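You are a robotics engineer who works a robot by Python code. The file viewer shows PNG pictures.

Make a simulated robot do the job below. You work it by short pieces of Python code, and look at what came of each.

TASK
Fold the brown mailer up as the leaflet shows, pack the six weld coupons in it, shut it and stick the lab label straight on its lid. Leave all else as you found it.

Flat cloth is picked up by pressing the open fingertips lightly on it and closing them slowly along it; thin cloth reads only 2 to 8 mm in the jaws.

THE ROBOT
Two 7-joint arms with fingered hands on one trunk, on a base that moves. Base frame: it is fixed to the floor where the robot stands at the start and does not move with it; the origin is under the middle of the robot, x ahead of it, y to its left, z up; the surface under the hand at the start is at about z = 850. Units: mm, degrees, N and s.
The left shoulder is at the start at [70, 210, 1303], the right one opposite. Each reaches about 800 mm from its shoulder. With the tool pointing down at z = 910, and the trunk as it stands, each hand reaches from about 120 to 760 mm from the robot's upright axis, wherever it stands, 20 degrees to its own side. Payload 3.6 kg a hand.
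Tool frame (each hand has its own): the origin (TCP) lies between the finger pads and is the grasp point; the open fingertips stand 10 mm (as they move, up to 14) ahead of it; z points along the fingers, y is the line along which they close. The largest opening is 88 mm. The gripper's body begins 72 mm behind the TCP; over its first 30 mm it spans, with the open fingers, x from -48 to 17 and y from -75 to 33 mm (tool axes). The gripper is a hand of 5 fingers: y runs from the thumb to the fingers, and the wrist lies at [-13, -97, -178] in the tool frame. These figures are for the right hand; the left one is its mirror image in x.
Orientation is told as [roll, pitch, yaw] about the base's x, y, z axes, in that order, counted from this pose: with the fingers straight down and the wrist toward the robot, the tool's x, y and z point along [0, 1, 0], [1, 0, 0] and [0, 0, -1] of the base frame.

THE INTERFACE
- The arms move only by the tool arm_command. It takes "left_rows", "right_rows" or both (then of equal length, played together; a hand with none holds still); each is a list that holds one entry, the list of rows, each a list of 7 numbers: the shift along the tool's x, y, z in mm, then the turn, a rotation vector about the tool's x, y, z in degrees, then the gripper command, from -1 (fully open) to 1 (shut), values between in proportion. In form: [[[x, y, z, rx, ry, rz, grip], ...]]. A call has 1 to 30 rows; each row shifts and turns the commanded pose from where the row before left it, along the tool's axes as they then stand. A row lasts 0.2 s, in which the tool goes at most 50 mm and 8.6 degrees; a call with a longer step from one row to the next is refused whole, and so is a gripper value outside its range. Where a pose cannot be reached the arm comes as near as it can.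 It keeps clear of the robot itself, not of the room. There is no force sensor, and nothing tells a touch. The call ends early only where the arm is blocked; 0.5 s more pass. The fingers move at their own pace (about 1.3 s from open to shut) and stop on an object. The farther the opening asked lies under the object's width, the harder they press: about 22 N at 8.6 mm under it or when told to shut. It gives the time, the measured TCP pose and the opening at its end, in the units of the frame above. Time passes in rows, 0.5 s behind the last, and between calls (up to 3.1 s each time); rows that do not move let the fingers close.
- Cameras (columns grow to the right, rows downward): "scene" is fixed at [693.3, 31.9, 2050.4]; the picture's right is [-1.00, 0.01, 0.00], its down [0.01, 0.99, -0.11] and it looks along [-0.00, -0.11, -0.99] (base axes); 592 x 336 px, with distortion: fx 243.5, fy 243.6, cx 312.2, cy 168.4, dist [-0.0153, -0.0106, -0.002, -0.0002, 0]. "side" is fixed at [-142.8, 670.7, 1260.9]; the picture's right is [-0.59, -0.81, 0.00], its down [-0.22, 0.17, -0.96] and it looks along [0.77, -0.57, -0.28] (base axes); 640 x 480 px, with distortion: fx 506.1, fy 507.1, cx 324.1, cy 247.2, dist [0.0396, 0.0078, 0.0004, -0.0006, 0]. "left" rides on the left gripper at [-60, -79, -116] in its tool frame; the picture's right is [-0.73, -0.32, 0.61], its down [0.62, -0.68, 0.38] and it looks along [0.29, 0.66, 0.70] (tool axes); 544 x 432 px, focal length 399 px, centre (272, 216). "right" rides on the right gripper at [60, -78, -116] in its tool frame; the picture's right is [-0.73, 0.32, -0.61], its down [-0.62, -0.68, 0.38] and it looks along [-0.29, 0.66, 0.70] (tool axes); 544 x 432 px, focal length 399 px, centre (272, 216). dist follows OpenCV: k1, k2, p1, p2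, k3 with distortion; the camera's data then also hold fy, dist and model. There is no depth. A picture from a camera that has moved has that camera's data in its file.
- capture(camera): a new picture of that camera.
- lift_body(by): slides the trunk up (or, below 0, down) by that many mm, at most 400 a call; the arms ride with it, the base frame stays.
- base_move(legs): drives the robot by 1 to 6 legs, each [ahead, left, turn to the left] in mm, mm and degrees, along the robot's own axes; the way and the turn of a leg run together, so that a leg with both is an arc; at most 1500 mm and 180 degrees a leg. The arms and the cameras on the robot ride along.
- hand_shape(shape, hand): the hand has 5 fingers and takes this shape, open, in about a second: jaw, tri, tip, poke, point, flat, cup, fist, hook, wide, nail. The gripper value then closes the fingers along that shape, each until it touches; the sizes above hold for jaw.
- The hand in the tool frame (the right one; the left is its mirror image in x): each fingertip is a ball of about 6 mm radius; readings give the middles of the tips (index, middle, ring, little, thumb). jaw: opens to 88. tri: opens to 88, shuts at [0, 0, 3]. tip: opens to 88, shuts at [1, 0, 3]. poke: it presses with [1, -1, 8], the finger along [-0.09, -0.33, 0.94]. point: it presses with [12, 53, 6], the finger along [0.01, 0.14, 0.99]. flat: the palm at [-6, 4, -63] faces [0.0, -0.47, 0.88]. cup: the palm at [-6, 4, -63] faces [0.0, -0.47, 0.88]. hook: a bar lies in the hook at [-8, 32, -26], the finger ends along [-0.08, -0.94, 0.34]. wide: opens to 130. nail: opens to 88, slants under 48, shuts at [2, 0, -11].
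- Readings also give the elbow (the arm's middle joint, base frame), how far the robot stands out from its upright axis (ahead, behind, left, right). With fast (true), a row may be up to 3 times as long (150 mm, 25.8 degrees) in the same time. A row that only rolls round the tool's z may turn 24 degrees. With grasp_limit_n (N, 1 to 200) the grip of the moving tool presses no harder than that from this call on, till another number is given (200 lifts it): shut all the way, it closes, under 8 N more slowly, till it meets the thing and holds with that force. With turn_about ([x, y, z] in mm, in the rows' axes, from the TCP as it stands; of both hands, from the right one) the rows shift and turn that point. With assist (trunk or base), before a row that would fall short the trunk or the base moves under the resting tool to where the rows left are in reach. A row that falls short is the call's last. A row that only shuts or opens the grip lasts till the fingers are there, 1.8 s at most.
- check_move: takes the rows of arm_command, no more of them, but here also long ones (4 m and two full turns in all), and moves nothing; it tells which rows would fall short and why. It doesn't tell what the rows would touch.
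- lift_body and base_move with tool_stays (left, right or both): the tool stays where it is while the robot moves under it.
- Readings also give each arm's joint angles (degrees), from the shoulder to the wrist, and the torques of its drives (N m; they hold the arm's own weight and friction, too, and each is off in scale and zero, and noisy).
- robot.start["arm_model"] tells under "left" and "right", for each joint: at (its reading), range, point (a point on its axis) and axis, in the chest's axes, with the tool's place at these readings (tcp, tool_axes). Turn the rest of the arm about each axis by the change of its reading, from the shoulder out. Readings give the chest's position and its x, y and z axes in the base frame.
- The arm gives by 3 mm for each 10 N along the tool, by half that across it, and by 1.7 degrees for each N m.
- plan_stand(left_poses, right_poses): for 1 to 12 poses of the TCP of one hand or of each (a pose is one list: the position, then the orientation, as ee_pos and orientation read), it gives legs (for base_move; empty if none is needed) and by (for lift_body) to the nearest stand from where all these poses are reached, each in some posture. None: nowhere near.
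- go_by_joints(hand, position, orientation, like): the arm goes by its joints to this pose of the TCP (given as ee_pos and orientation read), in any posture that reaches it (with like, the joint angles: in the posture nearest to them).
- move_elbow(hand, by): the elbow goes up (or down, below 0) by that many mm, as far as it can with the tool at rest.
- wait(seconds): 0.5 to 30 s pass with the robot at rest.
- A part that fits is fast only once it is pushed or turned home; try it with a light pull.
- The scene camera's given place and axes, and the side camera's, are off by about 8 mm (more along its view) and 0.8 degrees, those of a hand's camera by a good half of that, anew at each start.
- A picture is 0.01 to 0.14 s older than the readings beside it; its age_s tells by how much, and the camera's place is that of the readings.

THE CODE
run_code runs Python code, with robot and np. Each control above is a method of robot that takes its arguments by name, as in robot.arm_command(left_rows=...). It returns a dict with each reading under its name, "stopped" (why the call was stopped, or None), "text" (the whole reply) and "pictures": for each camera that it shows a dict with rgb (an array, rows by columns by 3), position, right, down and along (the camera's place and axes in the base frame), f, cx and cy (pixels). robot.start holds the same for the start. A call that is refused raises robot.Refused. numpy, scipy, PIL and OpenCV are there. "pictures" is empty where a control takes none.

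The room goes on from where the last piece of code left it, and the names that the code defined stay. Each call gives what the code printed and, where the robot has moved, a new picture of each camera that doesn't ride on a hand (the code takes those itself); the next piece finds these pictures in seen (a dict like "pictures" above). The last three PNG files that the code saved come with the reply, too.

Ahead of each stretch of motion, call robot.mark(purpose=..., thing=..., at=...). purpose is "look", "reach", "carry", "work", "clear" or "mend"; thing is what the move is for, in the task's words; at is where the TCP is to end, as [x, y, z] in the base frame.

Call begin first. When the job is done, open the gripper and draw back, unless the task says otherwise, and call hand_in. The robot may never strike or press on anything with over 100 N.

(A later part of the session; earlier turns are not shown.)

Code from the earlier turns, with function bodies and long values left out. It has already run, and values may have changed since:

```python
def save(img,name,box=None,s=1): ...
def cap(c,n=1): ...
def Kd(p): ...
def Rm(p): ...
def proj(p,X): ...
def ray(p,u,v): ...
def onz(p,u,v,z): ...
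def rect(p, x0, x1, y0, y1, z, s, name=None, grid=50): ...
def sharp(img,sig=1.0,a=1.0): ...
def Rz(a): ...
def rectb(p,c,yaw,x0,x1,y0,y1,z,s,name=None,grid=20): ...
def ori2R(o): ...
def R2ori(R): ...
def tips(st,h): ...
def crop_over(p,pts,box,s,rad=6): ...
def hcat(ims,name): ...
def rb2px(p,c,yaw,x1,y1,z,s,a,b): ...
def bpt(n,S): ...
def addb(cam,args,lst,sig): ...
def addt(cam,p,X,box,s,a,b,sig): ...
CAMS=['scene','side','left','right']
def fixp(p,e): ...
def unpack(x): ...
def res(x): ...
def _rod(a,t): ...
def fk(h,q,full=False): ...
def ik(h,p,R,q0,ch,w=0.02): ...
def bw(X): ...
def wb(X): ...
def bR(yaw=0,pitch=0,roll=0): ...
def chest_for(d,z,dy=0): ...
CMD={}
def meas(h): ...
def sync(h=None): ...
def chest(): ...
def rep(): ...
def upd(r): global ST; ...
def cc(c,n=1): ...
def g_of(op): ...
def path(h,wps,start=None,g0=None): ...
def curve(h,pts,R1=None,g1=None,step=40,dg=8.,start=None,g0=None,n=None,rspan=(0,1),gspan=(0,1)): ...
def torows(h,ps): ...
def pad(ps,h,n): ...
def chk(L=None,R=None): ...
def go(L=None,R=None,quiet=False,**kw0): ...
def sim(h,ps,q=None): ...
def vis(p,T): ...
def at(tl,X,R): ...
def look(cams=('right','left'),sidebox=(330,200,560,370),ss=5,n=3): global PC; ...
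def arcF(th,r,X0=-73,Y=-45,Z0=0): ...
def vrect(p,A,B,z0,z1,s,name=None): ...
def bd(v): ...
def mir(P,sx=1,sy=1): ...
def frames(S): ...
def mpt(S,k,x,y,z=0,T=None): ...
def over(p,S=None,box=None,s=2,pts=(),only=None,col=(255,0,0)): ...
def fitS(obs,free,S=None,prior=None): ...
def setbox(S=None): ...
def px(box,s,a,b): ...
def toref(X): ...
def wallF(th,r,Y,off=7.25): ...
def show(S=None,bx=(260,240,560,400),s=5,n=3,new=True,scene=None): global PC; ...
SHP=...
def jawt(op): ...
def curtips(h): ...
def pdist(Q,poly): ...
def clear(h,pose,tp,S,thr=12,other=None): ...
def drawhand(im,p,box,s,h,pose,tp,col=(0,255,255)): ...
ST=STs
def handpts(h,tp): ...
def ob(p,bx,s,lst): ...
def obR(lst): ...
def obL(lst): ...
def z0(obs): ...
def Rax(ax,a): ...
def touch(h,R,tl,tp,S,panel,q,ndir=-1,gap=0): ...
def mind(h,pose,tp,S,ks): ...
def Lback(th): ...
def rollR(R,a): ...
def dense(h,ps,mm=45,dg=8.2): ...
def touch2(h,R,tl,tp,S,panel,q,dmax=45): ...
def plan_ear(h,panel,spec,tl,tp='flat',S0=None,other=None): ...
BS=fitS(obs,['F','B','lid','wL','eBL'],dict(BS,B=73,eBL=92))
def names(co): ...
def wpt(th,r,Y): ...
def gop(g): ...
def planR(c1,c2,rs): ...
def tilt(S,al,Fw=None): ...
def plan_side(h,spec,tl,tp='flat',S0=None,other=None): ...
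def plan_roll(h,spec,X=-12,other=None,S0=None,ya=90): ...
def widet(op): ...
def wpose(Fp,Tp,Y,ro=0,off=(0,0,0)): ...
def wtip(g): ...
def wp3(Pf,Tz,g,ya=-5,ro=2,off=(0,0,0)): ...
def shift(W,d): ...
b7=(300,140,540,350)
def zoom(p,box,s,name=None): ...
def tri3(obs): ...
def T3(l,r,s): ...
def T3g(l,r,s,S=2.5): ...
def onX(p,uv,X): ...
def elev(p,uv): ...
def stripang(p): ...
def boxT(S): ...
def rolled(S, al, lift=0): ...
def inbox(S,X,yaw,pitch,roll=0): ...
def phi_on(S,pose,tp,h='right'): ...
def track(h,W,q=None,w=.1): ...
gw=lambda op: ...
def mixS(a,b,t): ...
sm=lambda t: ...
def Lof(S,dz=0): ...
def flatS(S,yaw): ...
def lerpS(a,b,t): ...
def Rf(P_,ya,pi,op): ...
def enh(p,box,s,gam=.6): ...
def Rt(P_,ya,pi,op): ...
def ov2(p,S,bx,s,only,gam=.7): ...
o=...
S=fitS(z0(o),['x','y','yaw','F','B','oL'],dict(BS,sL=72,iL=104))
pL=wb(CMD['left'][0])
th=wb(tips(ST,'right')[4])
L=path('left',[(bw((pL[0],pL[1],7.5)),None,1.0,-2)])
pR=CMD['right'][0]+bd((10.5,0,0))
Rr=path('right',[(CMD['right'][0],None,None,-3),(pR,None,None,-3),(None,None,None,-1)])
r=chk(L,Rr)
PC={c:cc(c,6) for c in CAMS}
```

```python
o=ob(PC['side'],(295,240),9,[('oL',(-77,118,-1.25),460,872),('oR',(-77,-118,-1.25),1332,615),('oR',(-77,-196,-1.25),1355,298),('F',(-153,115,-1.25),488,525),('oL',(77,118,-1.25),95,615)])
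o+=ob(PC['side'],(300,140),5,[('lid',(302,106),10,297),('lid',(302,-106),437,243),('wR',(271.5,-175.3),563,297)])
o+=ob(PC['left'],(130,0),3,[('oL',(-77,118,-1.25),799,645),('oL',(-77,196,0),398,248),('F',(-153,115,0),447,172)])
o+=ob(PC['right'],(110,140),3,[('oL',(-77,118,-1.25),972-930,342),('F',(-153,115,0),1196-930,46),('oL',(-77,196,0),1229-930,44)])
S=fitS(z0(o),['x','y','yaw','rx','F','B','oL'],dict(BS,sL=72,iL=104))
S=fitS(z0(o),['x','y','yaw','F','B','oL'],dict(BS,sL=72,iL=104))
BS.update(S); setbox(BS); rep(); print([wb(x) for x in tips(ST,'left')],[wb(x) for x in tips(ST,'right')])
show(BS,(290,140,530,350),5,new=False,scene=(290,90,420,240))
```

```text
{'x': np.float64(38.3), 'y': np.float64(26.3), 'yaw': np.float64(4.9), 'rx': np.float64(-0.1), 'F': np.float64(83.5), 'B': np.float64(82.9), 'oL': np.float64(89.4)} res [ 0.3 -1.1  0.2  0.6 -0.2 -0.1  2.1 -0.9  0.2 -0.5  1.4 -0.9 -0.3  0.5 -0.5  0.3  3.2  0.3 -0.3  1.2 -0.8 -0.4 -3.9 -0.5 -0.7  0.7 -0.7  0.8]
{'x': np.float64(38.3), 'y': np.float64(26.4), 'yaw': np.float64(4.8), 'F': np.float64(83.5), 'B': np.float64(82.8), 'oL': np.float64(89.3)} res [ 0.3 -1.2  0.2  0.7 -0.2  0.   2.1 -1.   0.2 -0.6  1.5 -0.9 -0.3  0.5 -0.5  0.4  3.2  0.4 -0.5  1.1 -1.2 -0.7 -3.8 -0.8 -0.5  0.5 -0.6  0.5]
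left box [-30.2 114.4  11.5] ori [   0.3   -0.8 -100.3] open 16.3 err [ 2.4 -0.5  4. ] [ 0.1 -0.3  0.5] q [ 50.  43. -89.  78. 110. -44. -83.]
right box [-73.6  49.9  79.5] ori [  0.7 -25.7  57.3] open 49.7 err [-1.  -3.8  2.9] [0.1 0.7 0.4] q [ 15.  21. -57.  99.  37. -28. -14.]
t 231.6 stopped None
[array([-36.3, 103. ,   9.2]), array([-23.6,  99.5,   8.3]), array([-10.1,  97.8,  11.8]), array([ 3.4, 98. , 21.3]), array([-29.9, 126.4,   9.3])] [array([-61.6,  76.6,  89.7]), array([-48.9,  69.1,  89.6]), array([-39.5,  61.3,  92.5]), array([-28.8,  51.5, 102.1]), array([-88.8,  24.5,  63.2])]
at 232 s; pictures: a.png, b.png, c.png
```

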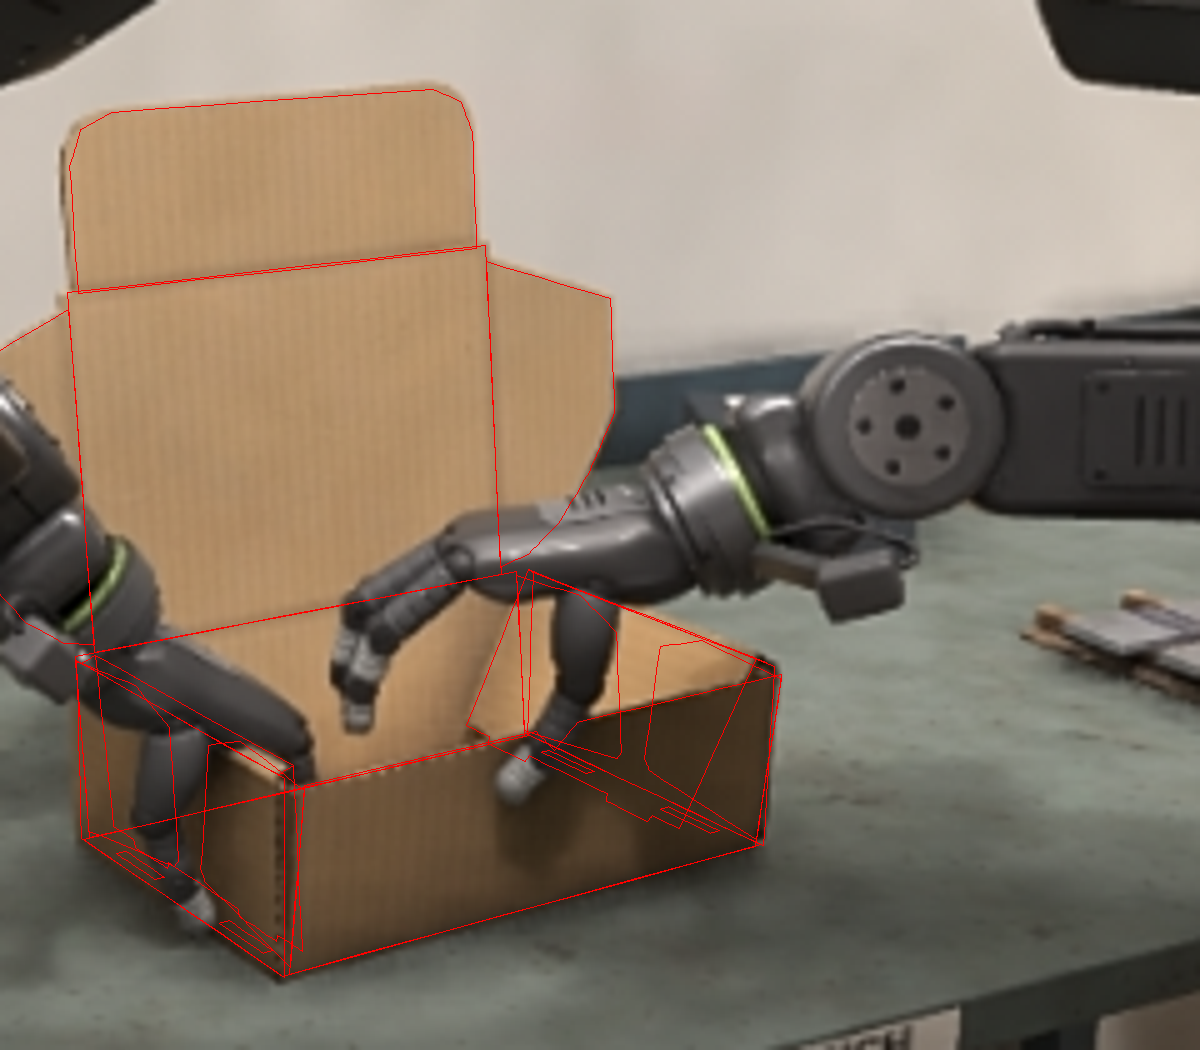

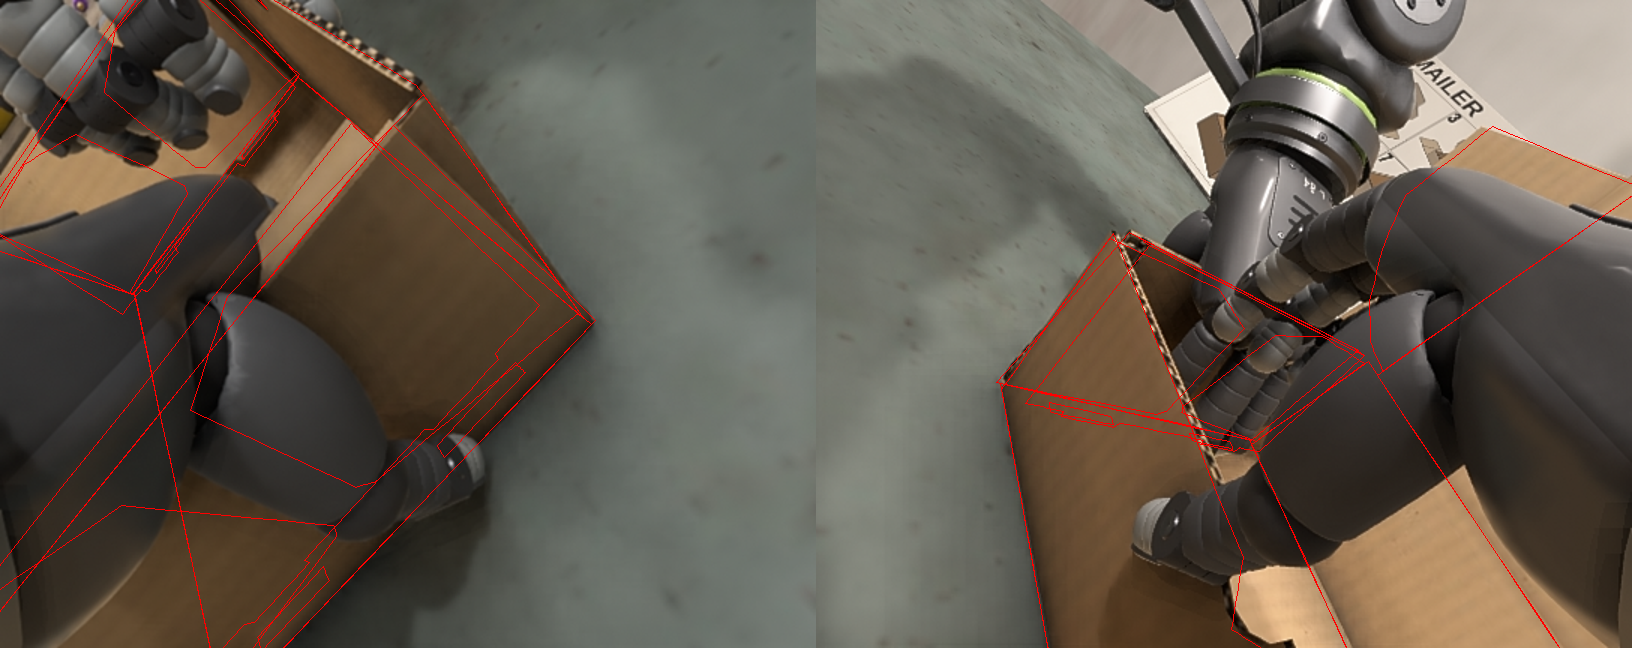

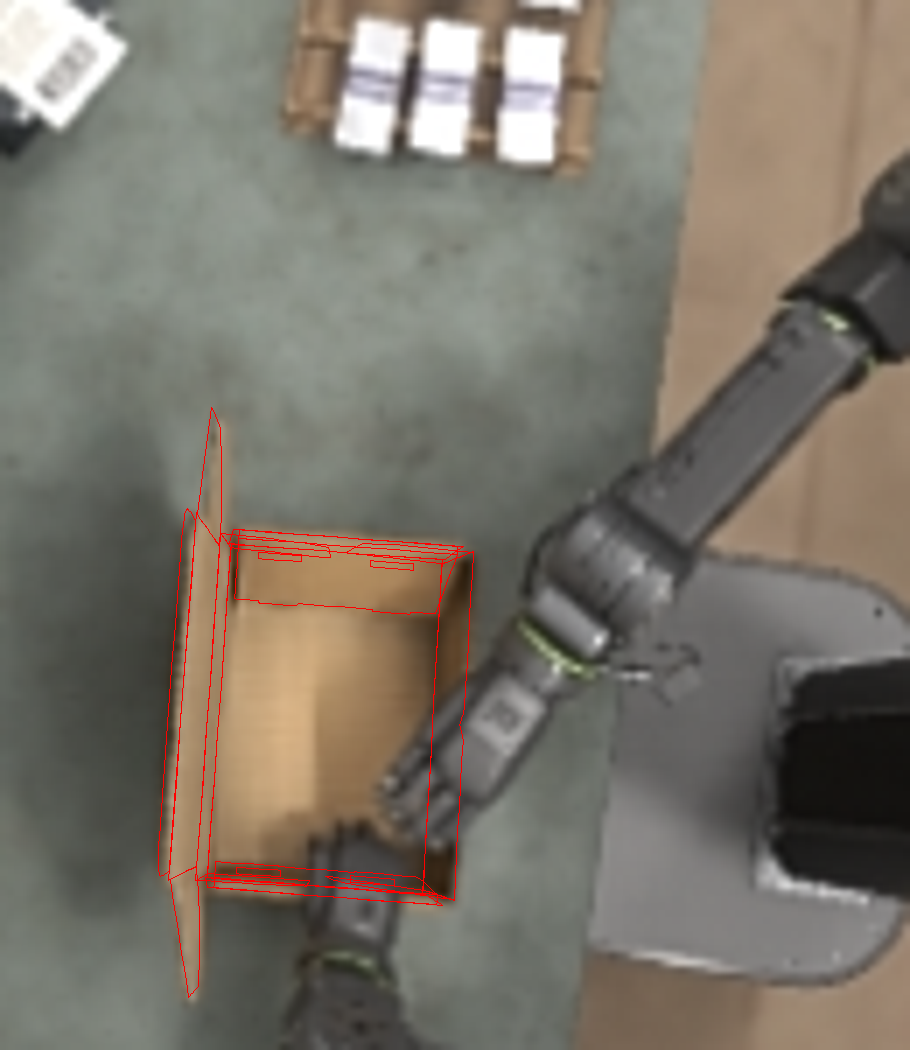

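```python
offR=np.array([-1,-3.8,3.])
L=path('left',[(CMD['left'][0],None,None,-1),(bw((-29,115.8,15.5)),bR(-90,-1),1.0,-3)])
Rp=bR(5,-42)
ix=np.array(SHP['shut'])[0]
p1=at(ix,np.array([-101,102,65.])-offR,Rp); p2=at(ix,np.array([-80.7,102,64.])-offR,Rp)
Rr=curve('right',[bw((-122,52,88)),bw((-130,95,80)),p1],Rp,1.0,step=20,rspan=(0.1,1),gspan=(0.25,0.9))
Rr+=path('right',[(p2,None,None,-4),(None,None,None,-1)],start=(p1,Rp),g0=1.0)
for k,(p,R,g) in enumerate(Rr):
    print(k,wb(p),round(g,2),clear('right',(p+bd(offR),R),jawt(min(88,(1-g)*65)),BS,14,(L[-1][:2],jawt(15))))
r=chk(L,Rr)
print(track('right',Rr))
```

```text
0 [-83.7  54.1  79. ] 0.23 F:thumb2 10,index2 12
1 [-94.6  56.4  80.8] 0.23 F:index2 11
2 [-104.9   61.2   81.8] 0.38 F:middle2 11,index2 12
3 [-113.3   68.7   81.3] 0.53 F:middle2 11,ring2 11
4 [-118.3   78.4   78.8] 0.67 F:ring2 12,middle2 13
5 [-118.5   88.6   74. ] 0.82 F:ring2 13
6 [-113.8   96.4   67.4] 0.97 F:ring2 11,middle2 11,middle1 12
7 [-106.   100.3   60.2] 1.0 F:middle1 3,middle2 3,ring1 4 | eFL:index2 13,index1 13
8 [-100.9  100.3   60. ] 1.0 F:middle2 -2,middle1 -1,ring2 -1 | eFL:index2 9,index1 9
9 [-95.9 100.3  59.7] 1.0 F:middle2 -7,ring2 -5,middle1 -4 | eFL:index2 6,index1 6 | oL:index1 13,index2 13 | sL:index1 11,index2 11 | iL:index1 11,index2 11
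10 [-90.8 100.3  59.5] 1.0 F:middle2 -7,index2 -7,ring2 -7 | eFL:index2 4,index1 5 | oL:index1 10,index2 10 | sL:index1 7,index2 7 | iL:index1 7,index2 7
11 [-85.7 100.3  59.2] 1.0 F:little2 -7,index2 -5,ring2 -5 | eFL:index2 4,index1 4,thumb2 13 | oL:index1 8,index2 8 | sL:index1 3,index2 3 | iL:index1 3,index2 3
12 [-85.7 100.3  59.2] 1.0 F:little2 -7,index2 -5,ring2 -5 | eFL:index2 4,index1 4,thumb2 13 | oL:index1 8,index2 8 | sL:index1 3,index2 3 | iL:index1 3,index2 3
13 rows: every row is in reach
left fingertips at the last pose, as now bent (base frame): [[559.0, 111.0, 864.0], [572.0, 109.0, 864.0], [586.0, 108.0, 867.0], [600.0, 110.0, 877.0], [565.0, 135.0, 864.0]]
right fingertips at the last pose, as now bent (base frame): [[531.0, 115.0, 931.0], [530.0, 100.0, 930.0], [529.0, 87.0, 933.0], [524.0, 74.0, 942.0], [483.0, 110.0, 889.0]]
[(array([ 11.,  20., -55., 100.,  32., -28., -13.]), np.float64(0.1), 43), (array([  0.,  14., -47., 103.,  18., -28., -10.]), np.float64(0.2), 37), (array([-10.,   8., -42., 105.,   7., -25., -10.]), np.float64(0.1), 31), (array([-19.,  -1., -37., 104.,  -3., -19., -11.]), np.float64(0.1), 22), (array([-26., -10., -32., 101., -12., -11., -12.]), np.float64(0.2), 13), (array([-32., -21., -27.,  95., -17.,  -0., -16.]), np.float64(0.3), 2), (array([-31., -23., -28.,  88.,  27.,  12., -60.]), np.float64(2.1), 0), (array([-26., -23., -32.,  80.,  40.,  26., -67.]), np.float64(0.3), 0), (array([-24., -21., -34.,  79.,  47.,  27., -71.]), np.float64(0.1), 2), (array([-22., -20., -36.,  78.,  53.,  29., -75.]), np.float64(0.1), 3), (array([-19., -18., -38.,  78.,  59.,  31., -78.]), np.float64(0.1), 5), (array([-17., -16., -40.,  77.,  64.,  33., -80.]), np.float64(0.1), 7), (array([-16., -15., -43.,  77.,  68.,  35., -82.]), np.float64(0.1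), 8)]
at 232 s; pictures: scene, side
```

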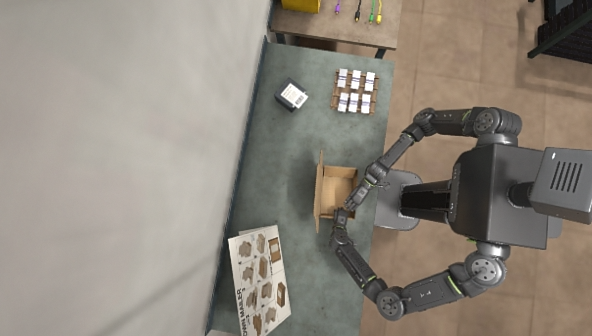

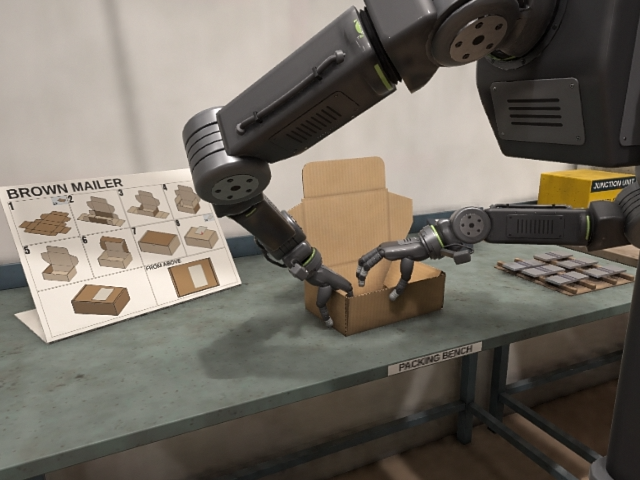

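```python
def Fgap(p,R,tp,Fa=91):
    o,lab=handpts('right',tp); W=o[:,:3]@R.T+p; T=frames(dict(BS,F=Fa))['F']; Q=(W-T[1])@T[0]
    ok=(Q[:,0]>-153-3)&(np.abs(Q[:,1])<117); d=-Q[:,2]-o[:,3]-1.25; i=np.where(ok)[0][np.argmin(d[ok])]
    return d[i],lab[i],wb(W[i])
for ya,pi,ro in [(25,-45,0),(35,-45,0),(35,-55,0),(45,-50,0),(35,-50,15),(35,-50,-15)]:
    R=bR(ya,pi,ro); p=at(ix,np.array([-90,110,62.]),R); d,l,w=Fgap(p,R,jawt(0)); p=p+bd((d,0,0)); d,l,w=Fgap(p,R,jawt(0))
    Rr=curve('right',[bw((-122,52,88)),bw((-135,98,80)),p-bd((20,0,0))],R,1.0,step=20,rspan=(0.1,1),gspan=(0.25,0.9))+[(p,R,1.)]
    t=track('right',Rr); print(ya,pi,ro,wb(p),l,w,'margin',min(x[2] for x in t),t[-1][0],clear('right',(p,R),jawt(0),dict(BS,F=91),15,(L[-1][:2],jawt(15))))
```

```text
25 -45 0 [-99.9 102.8  59.9] ring1 [-82.3  85.4  81.7] margin 10 [-21. -13. -32.  85.   2.   9. -23.] F:ring1 0,ring2 0,middle1 4 | eFL:middle1 12,middle2 12,index2 15 | oL:index1 13,index2 13,middle1 14 | sL:middle1 11,middle2 11 | iL:middle1 10,middle2 10
35 -45 0 [-101.6  102.3   59.9] ring1 [-81.3  88.2  81.7] margin 21 [-13.  -2. -40.  87.   9.   4. -19.] F:ring1 -1,ring2 -1,little2 1 | eFL:middle1 12,middle2 12 | oL:middle1 13,middle2 13 | sL:middle1 10,middle2 10 | iL:middle1 10,middle2 10
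35 -55 0 [-99.2 102.5  58.8] ring1 [-82.1  86.2  81.8] margin 25 [ -8.   2. -47.  78.  17.  22. -21.] F:little2 -0,ring2 0,ring1 0 | eFL:middle1 13,middle2 13 | oL:middle1 15,middle2 15,index2 15 | sL:middle1 12,middle2 12 | iL:middle1 12,middle2 12
45 -50 0 [-105.2  102.1   59.3] little2 [-81.5  74.9  71.9] margin 33 [ -1.  10. -54.  84.  23.  12. -17.] F:little2 -0,ring1 2,ring2 2 | eFL:middle1 15,middle2 15 | oL:middle1 15,middle2 15 | sL:middle1 14,middle2 14 | iL:middle1 14,middle2 14
35 -50 15 [-107.4  102.5   58.4] little1 [-82.4  70.6  78.5] margin 36 [  3.  13. -60.  82.  31.  16. -10.] F:little1 -0,little2 -0,ring1 1 | iL:middle1 15,middle2 15
35 -50 -15 [-95.2 102.6  60.1] ring2 [-82.1  86.7  81.8] margin 10 [-20. -13. -32.  79.   3.  19. -33.] F:ring2 0,ring1 2,little2 3 | eFL:middle1 10,middle2 10,index2 11 | oL:index2 10,index1 11,middle1 12 | sL:middle1 8,middle2 8,index1 14 | iL:middle1 8,middle2 8,index2 12
at 232 s; pictures: none, as the robot has not moved
```

```python
Rp=bR(35,-55); p=at(ix,np.array([-90,117,47.]),Rp); d,l,w=Fgap(p,Rp,jawt(0)); p=p+bd((d,0,0)); print(Fgap(p,Rp,jawt(0)))
p2=p-bd(offR); p1=p2-bd((17,0,0))
Rr=curve('right',[bw((-125,52,88)),bw((-140,100,70)),p1],Rp,1.0,step=20,rspan=(0.1,1),gspan=(0.25,0.9))
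Rr+=path('right',[(p2,None,None,-3),(None,None,None,-1)],start=(p1,Rp),g0=1.0)
for k,(p_,R,g) in enumerate(Rr):
    print(k,wb(p_),round(g,2),clear('right',(p_+bd(offR),R),jawt(min(88,(1-g)*65)),BS,12,(L[-1][:2],jawt(15))))
r=chk(L,Rr)
if 'every row' in r['text']:
    robot.mark(purpose='mend',thing='front wall of the mailer',at=list(map(float,p2)))
    go(L,Rr); print(ST['left_fingertips'])
    show(dict(BS,F=90),(290,140,530,350),5,scene=(290,90,420,240))
```

```text
(np.float64(-0.0011855509665430475), np.str_('ring1'), array([-82.6,  93.2,  66.8]))
0 [-91.   55.3  79.6] 0.23 F:index2 10
1 [-108.2   62.4   79.6] 0.33 F:middle2 10
2 [-121.2   75.    75.3] 0.53 F:ring2 10
3 [-126.9   90.3   66.5] 0.72 
4 [-124.6  104.2   54.4] 0.92 
5 [-115.7  113.3   40.8] 1.0 F:ring1 8,ring2 8,little2 10
6 [-110.1  113.3   40.8] 1.0 F:ring1 3,ring2 3,little2 4 | eFL:middle1 11,middle2 11
7 [-104.4  113.3   40.8] 1.0 F:ring1 -3,ring2 -3,little2 -1 | eFL:middle1 6,middle2 6
8 [-98.7 113.3  40.8] 1.0 F:ring1 -8,ring2 -8,little2 -7 | eFL:middle1 2,middle2 2,index1 10 | oL:middle1 9,middle2 9 | iL:middle1 9,middle2 9
9 [-98.7 113.3  40.8] 1.0 F:ring1 -8,ring2 -8,little2 -7 | eFL:middle1 2,middle2 2,index1 10 | oL:middle1 9,middle2 9 | iL:middle1 9,middle2 9
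10 rows: every row is in reach
left fingertips at the last pose, as now bent (base frame): [[559.0, 111.0, 864.0], [572.0, 109.0, 864.0], [586.0, 108.0, 867.0], [600.0, 110.0, 877.0], [565.0, 135.0, 864.0]]
right fingertips at the last pose, as now bent (base frame): [[510.0, 139.0, 918.0], [516.0, 125.0, 917.0], [521.0, 113.0, 920.0], [522.0, 98.0, 927.0], [480.0, 115.0, 866.0]]
left box [-28.9 116.1  16.2] ori [ -0.1  -1.1 -90.1] open 16.5 err [0.1 0.3 0.7] [-0.1  0.1 -0.1] q [ 51.  46. -92.  83. 107. -35. -72.]
right box [-100.   110.1   45.1] ori [  0.3 -54.9  35.2] open 0.0 err [-1.2 -3.2  4.3] [0.1 0.2 0.4] q [ -8.   0. -46.  74.  13.  25. -17.]
t 234.2 stopped None
[[-4.7, 12.7, 2.8], [9.1, 13.5, 3.4], [22.7, 12.8, 0.0], [36.0, 10.3, -9.5], [-1.9, -11.9, 2.0]]
at 234 s; pictures: scene, side, a.png, b.png, c.png
```

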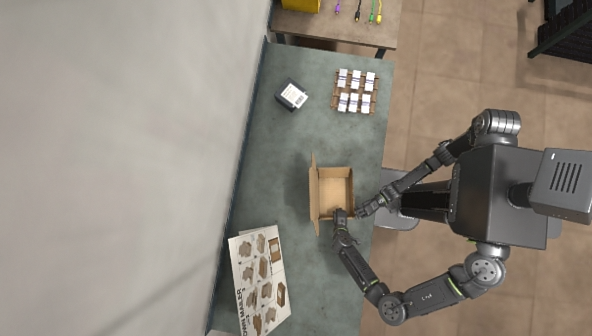

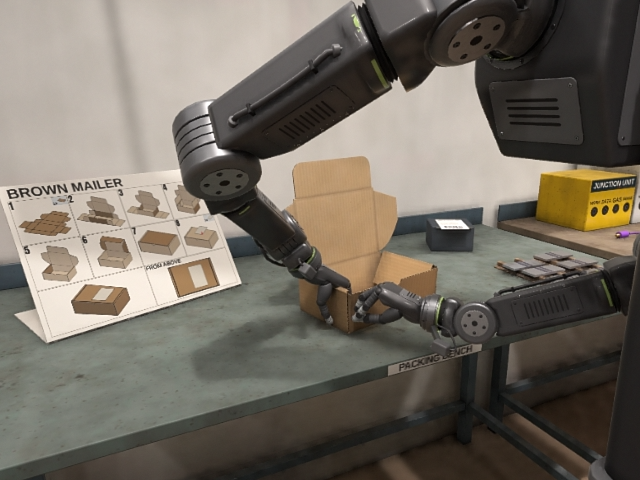

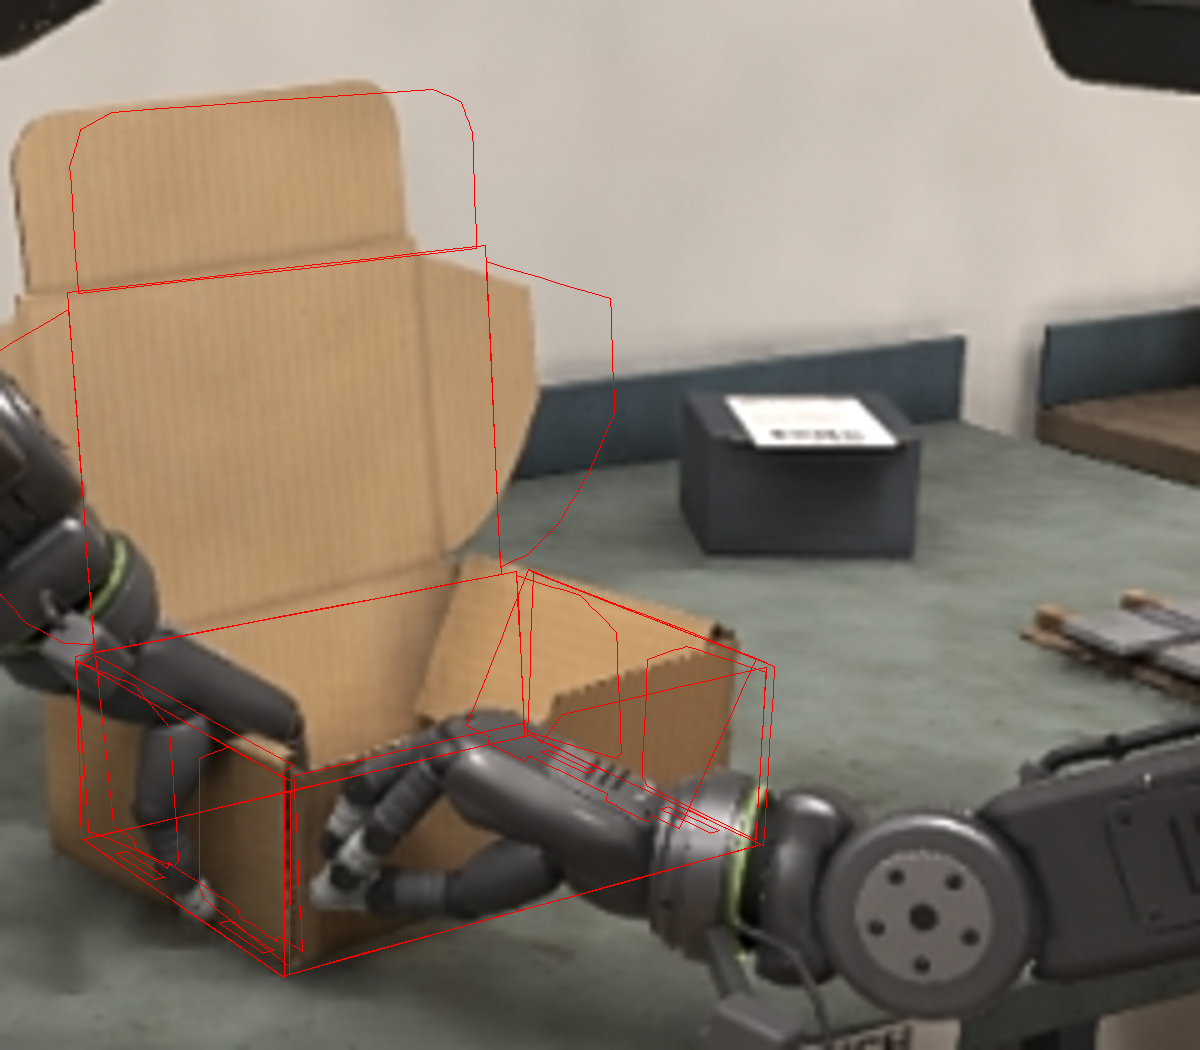

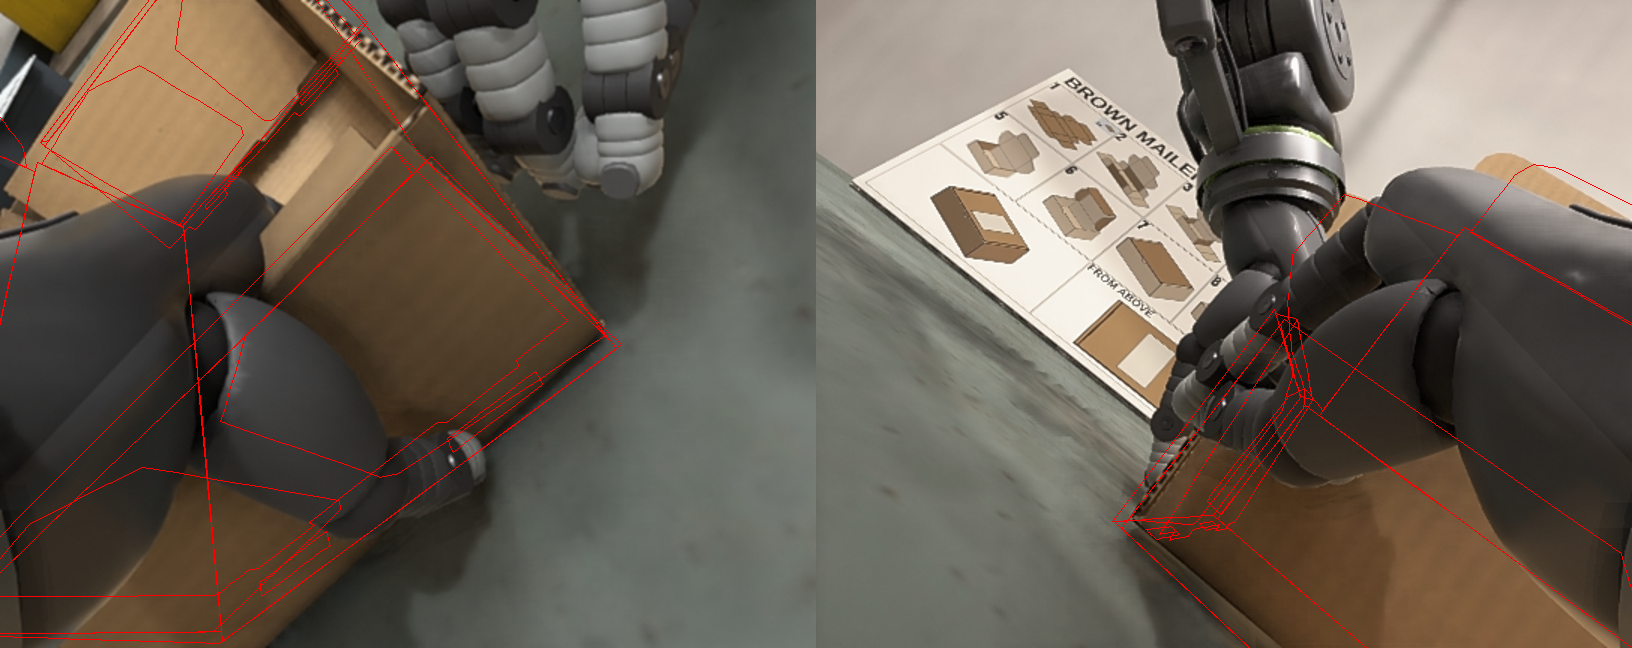

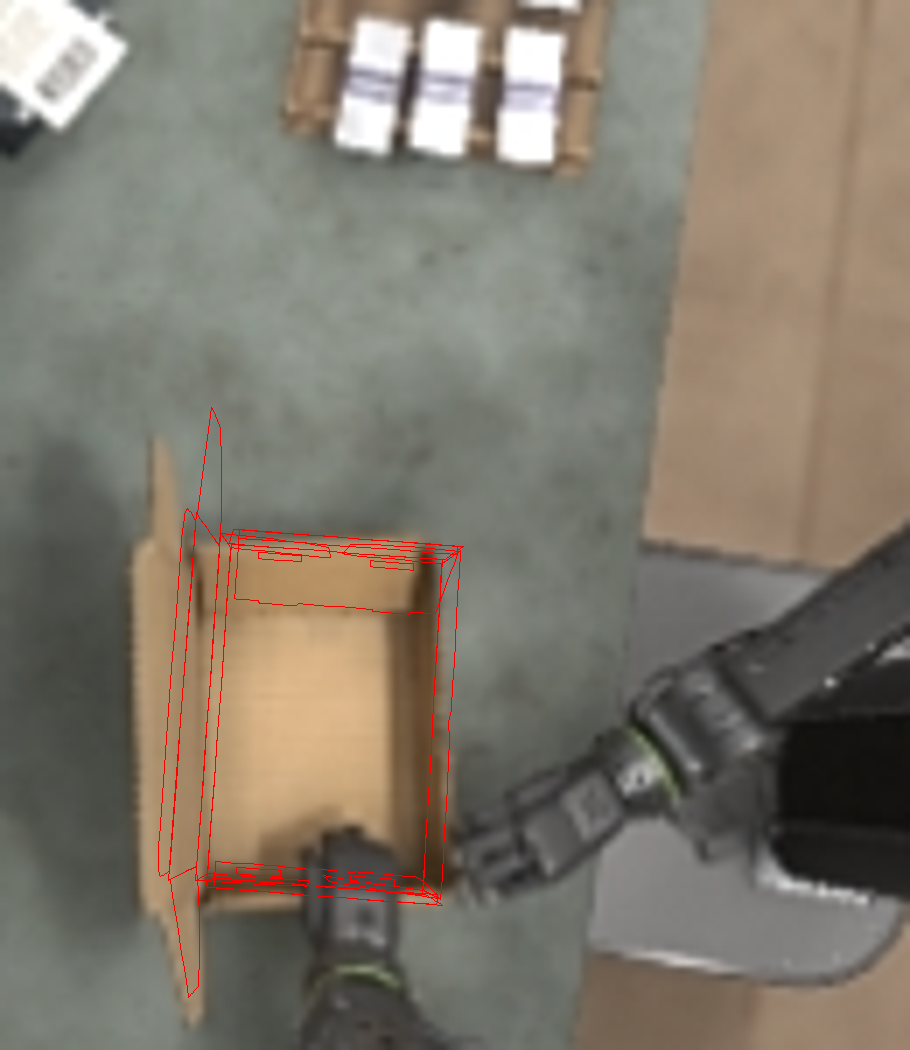

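```python
PC={c:cc(c,6) for c in CAMS}
zoom(PC['side'],(290,240,460,350),9,'a.png')
hcat([enh(PC['left'],(130,0,460,350),2.5,.7),enh(PC['right'],(180,170,380,390),4,.7)],'b.png')
print(ST['right_fingertips'])
```

```text
[[4.5, 0.2, 3.0], [-7.8, 1.4, 2.9], [-23.4, 1.9, 0.5], [-34.4, 4.0, -9.7], [-1.2, -0.1, 0.3]]
at 234 s; pictures: a.png, b.png
```

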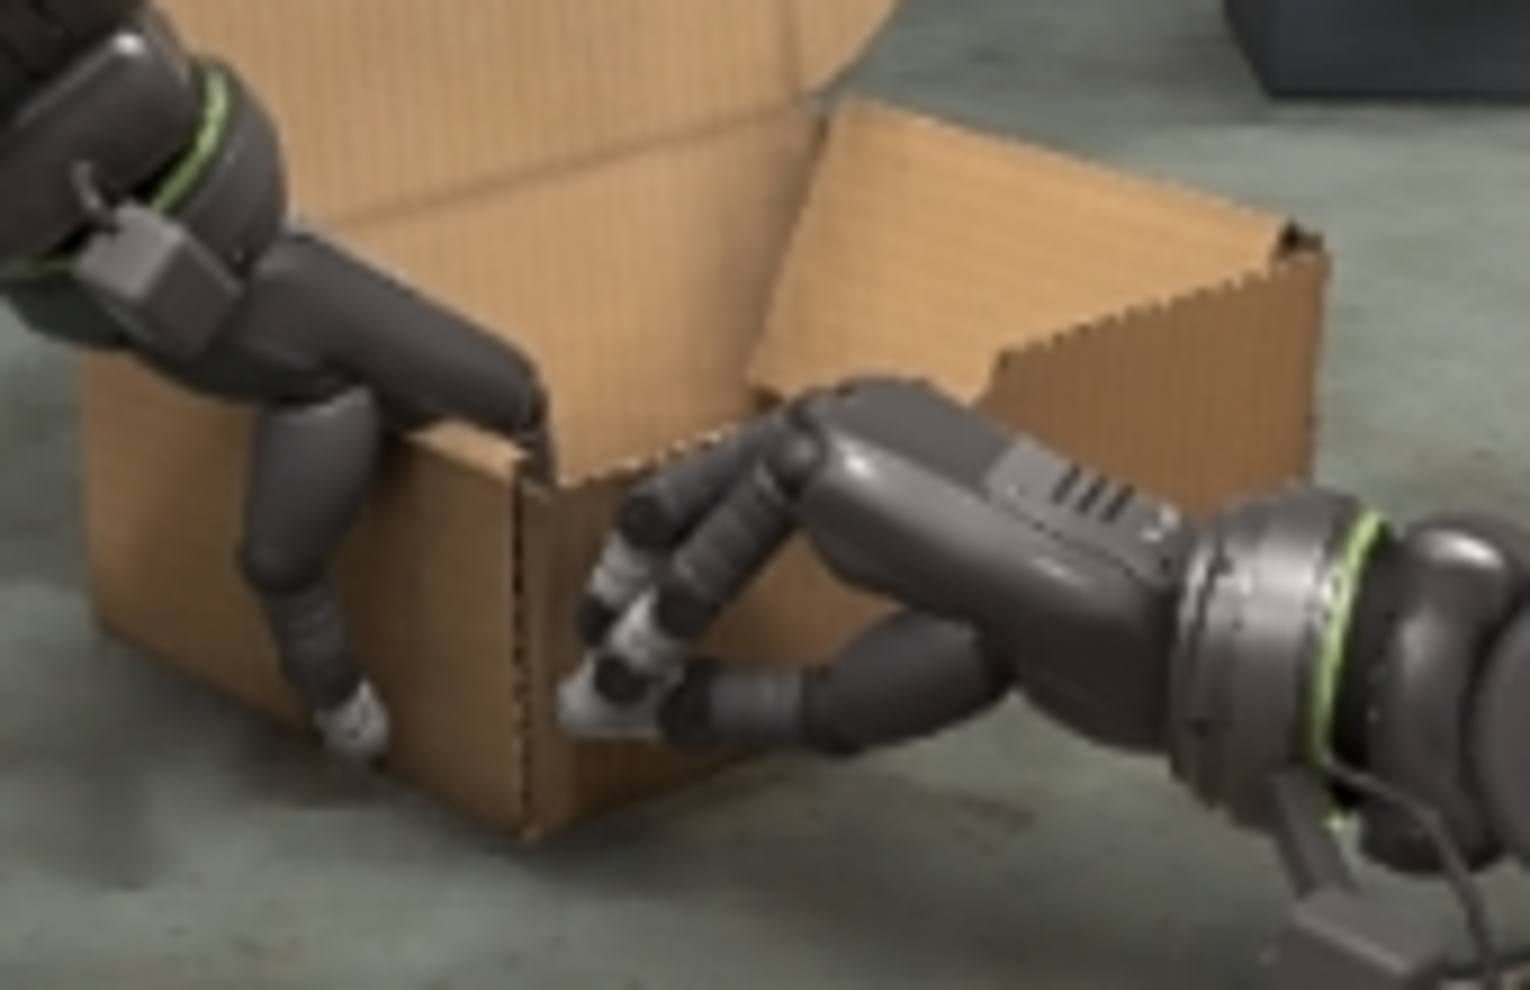

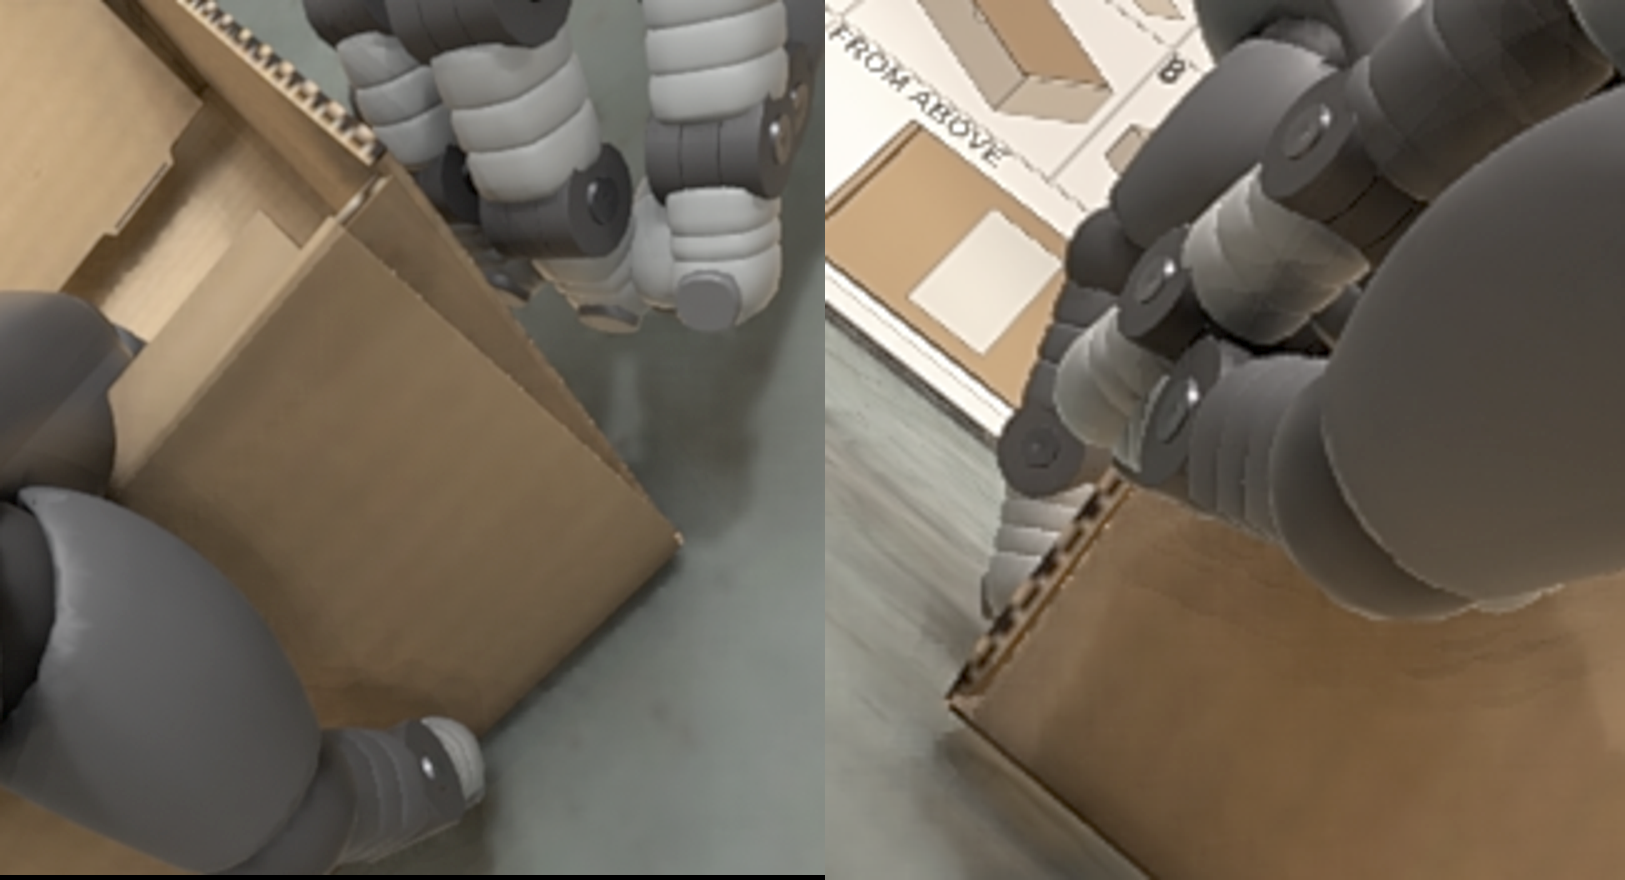

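```python
o=ob(PC['side'],(290,240),9,[('oL',(-77,118,-1.25),528,843),('oR',(-77,-196,-1.25),1325,240),('F',(-153,115,-1.25),553,495),('oL',(77,118,-1.25),95,622),('sR',(73,-203,-1.25),848,100),('F',(-153,-115,-1.25),1328,258)])
o+=ob(PC['side'],(290,140),5,[('lid',(302,106),18,297),('lid',(302,-106),413,240),('wR',(271.5,-175.3),530,288)])
o+=ob(PC['left'],(130,0),2.5,[('oL',(-77,118,-1.25),684,545),('oL',(-77,196,0),338,221),('F',(-153,115,0),381,160)])
o+=ob(PC['right'],(180,170),4,[('oL',(-77,118,-1.25),946-825,700)])
S=fitS(z0(o),['x','y','yaw','z','rx','ry','F','B','oL'],dict(BS,sL=72,iL=104))
BS.update(S); setbox(BS); rep(); print([wb(x) for x in tips(ST,'left')])
print(Fgap(*meas('right'),np.array(ST['right_fingertips']),S['F']))
show(BS,(290,140,530,350),5,new=False,scene=(290,90,420,240))
```

```text
{'x': np.float64(50.3), 'y': np.float64(31.7), 'yaw': np.float64(11.1), 'z': np.float64(3.1), 'rx': np.float64(-0.4), 'ry': np.float64(1.3), 'F': np.float64(83.9), 'B': np.float64(82.3), 'oL': np.float64(90.0)} res [ 0.1 -0.6 -0.2 -0.1  1.5 -0.9  0.4 -0.2 -0.2 -0.4  1.1 -0.3  0.6 -0.5 -0.3 -0.5 -0.3 -0.2  1.5  0.4 -0.2  0.2 -0.4 -0.3 -0.7  0.8]
left box [-28.8 115.8  16.2] ori [ -0.1  -1.1 -96.4] open 16.5 err [0.1 0.3 0.7] [-0.1  0.1 -0.1] q [ 51.  46. -92.  83. 107. -35. -72.]
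right box [-100.1  117.6   45.1] ori [  0.3 -54.9  28.9] open 0.0 err [-1.6 -3.1  4.3] [0.1 0.2 0.4] q [ -8.   0. -46.  74.  13.  25. -17.]
t 234.2 stopped None
[array([-34.9, 103.6,  13.7]), array([-21.3, 101.3,  13. ]), array([ -7.7, 100.5,  16.4]), array([  5.8, 101.7,  25.8]), array([-29.4, 127.8,  14. ])]
(np.float64(-2.357881906886133), np.str_('ring1'), array([-86.4,  98.2,  64.5]))
at 234 s; pictures: a.png, b.png, c.png
```

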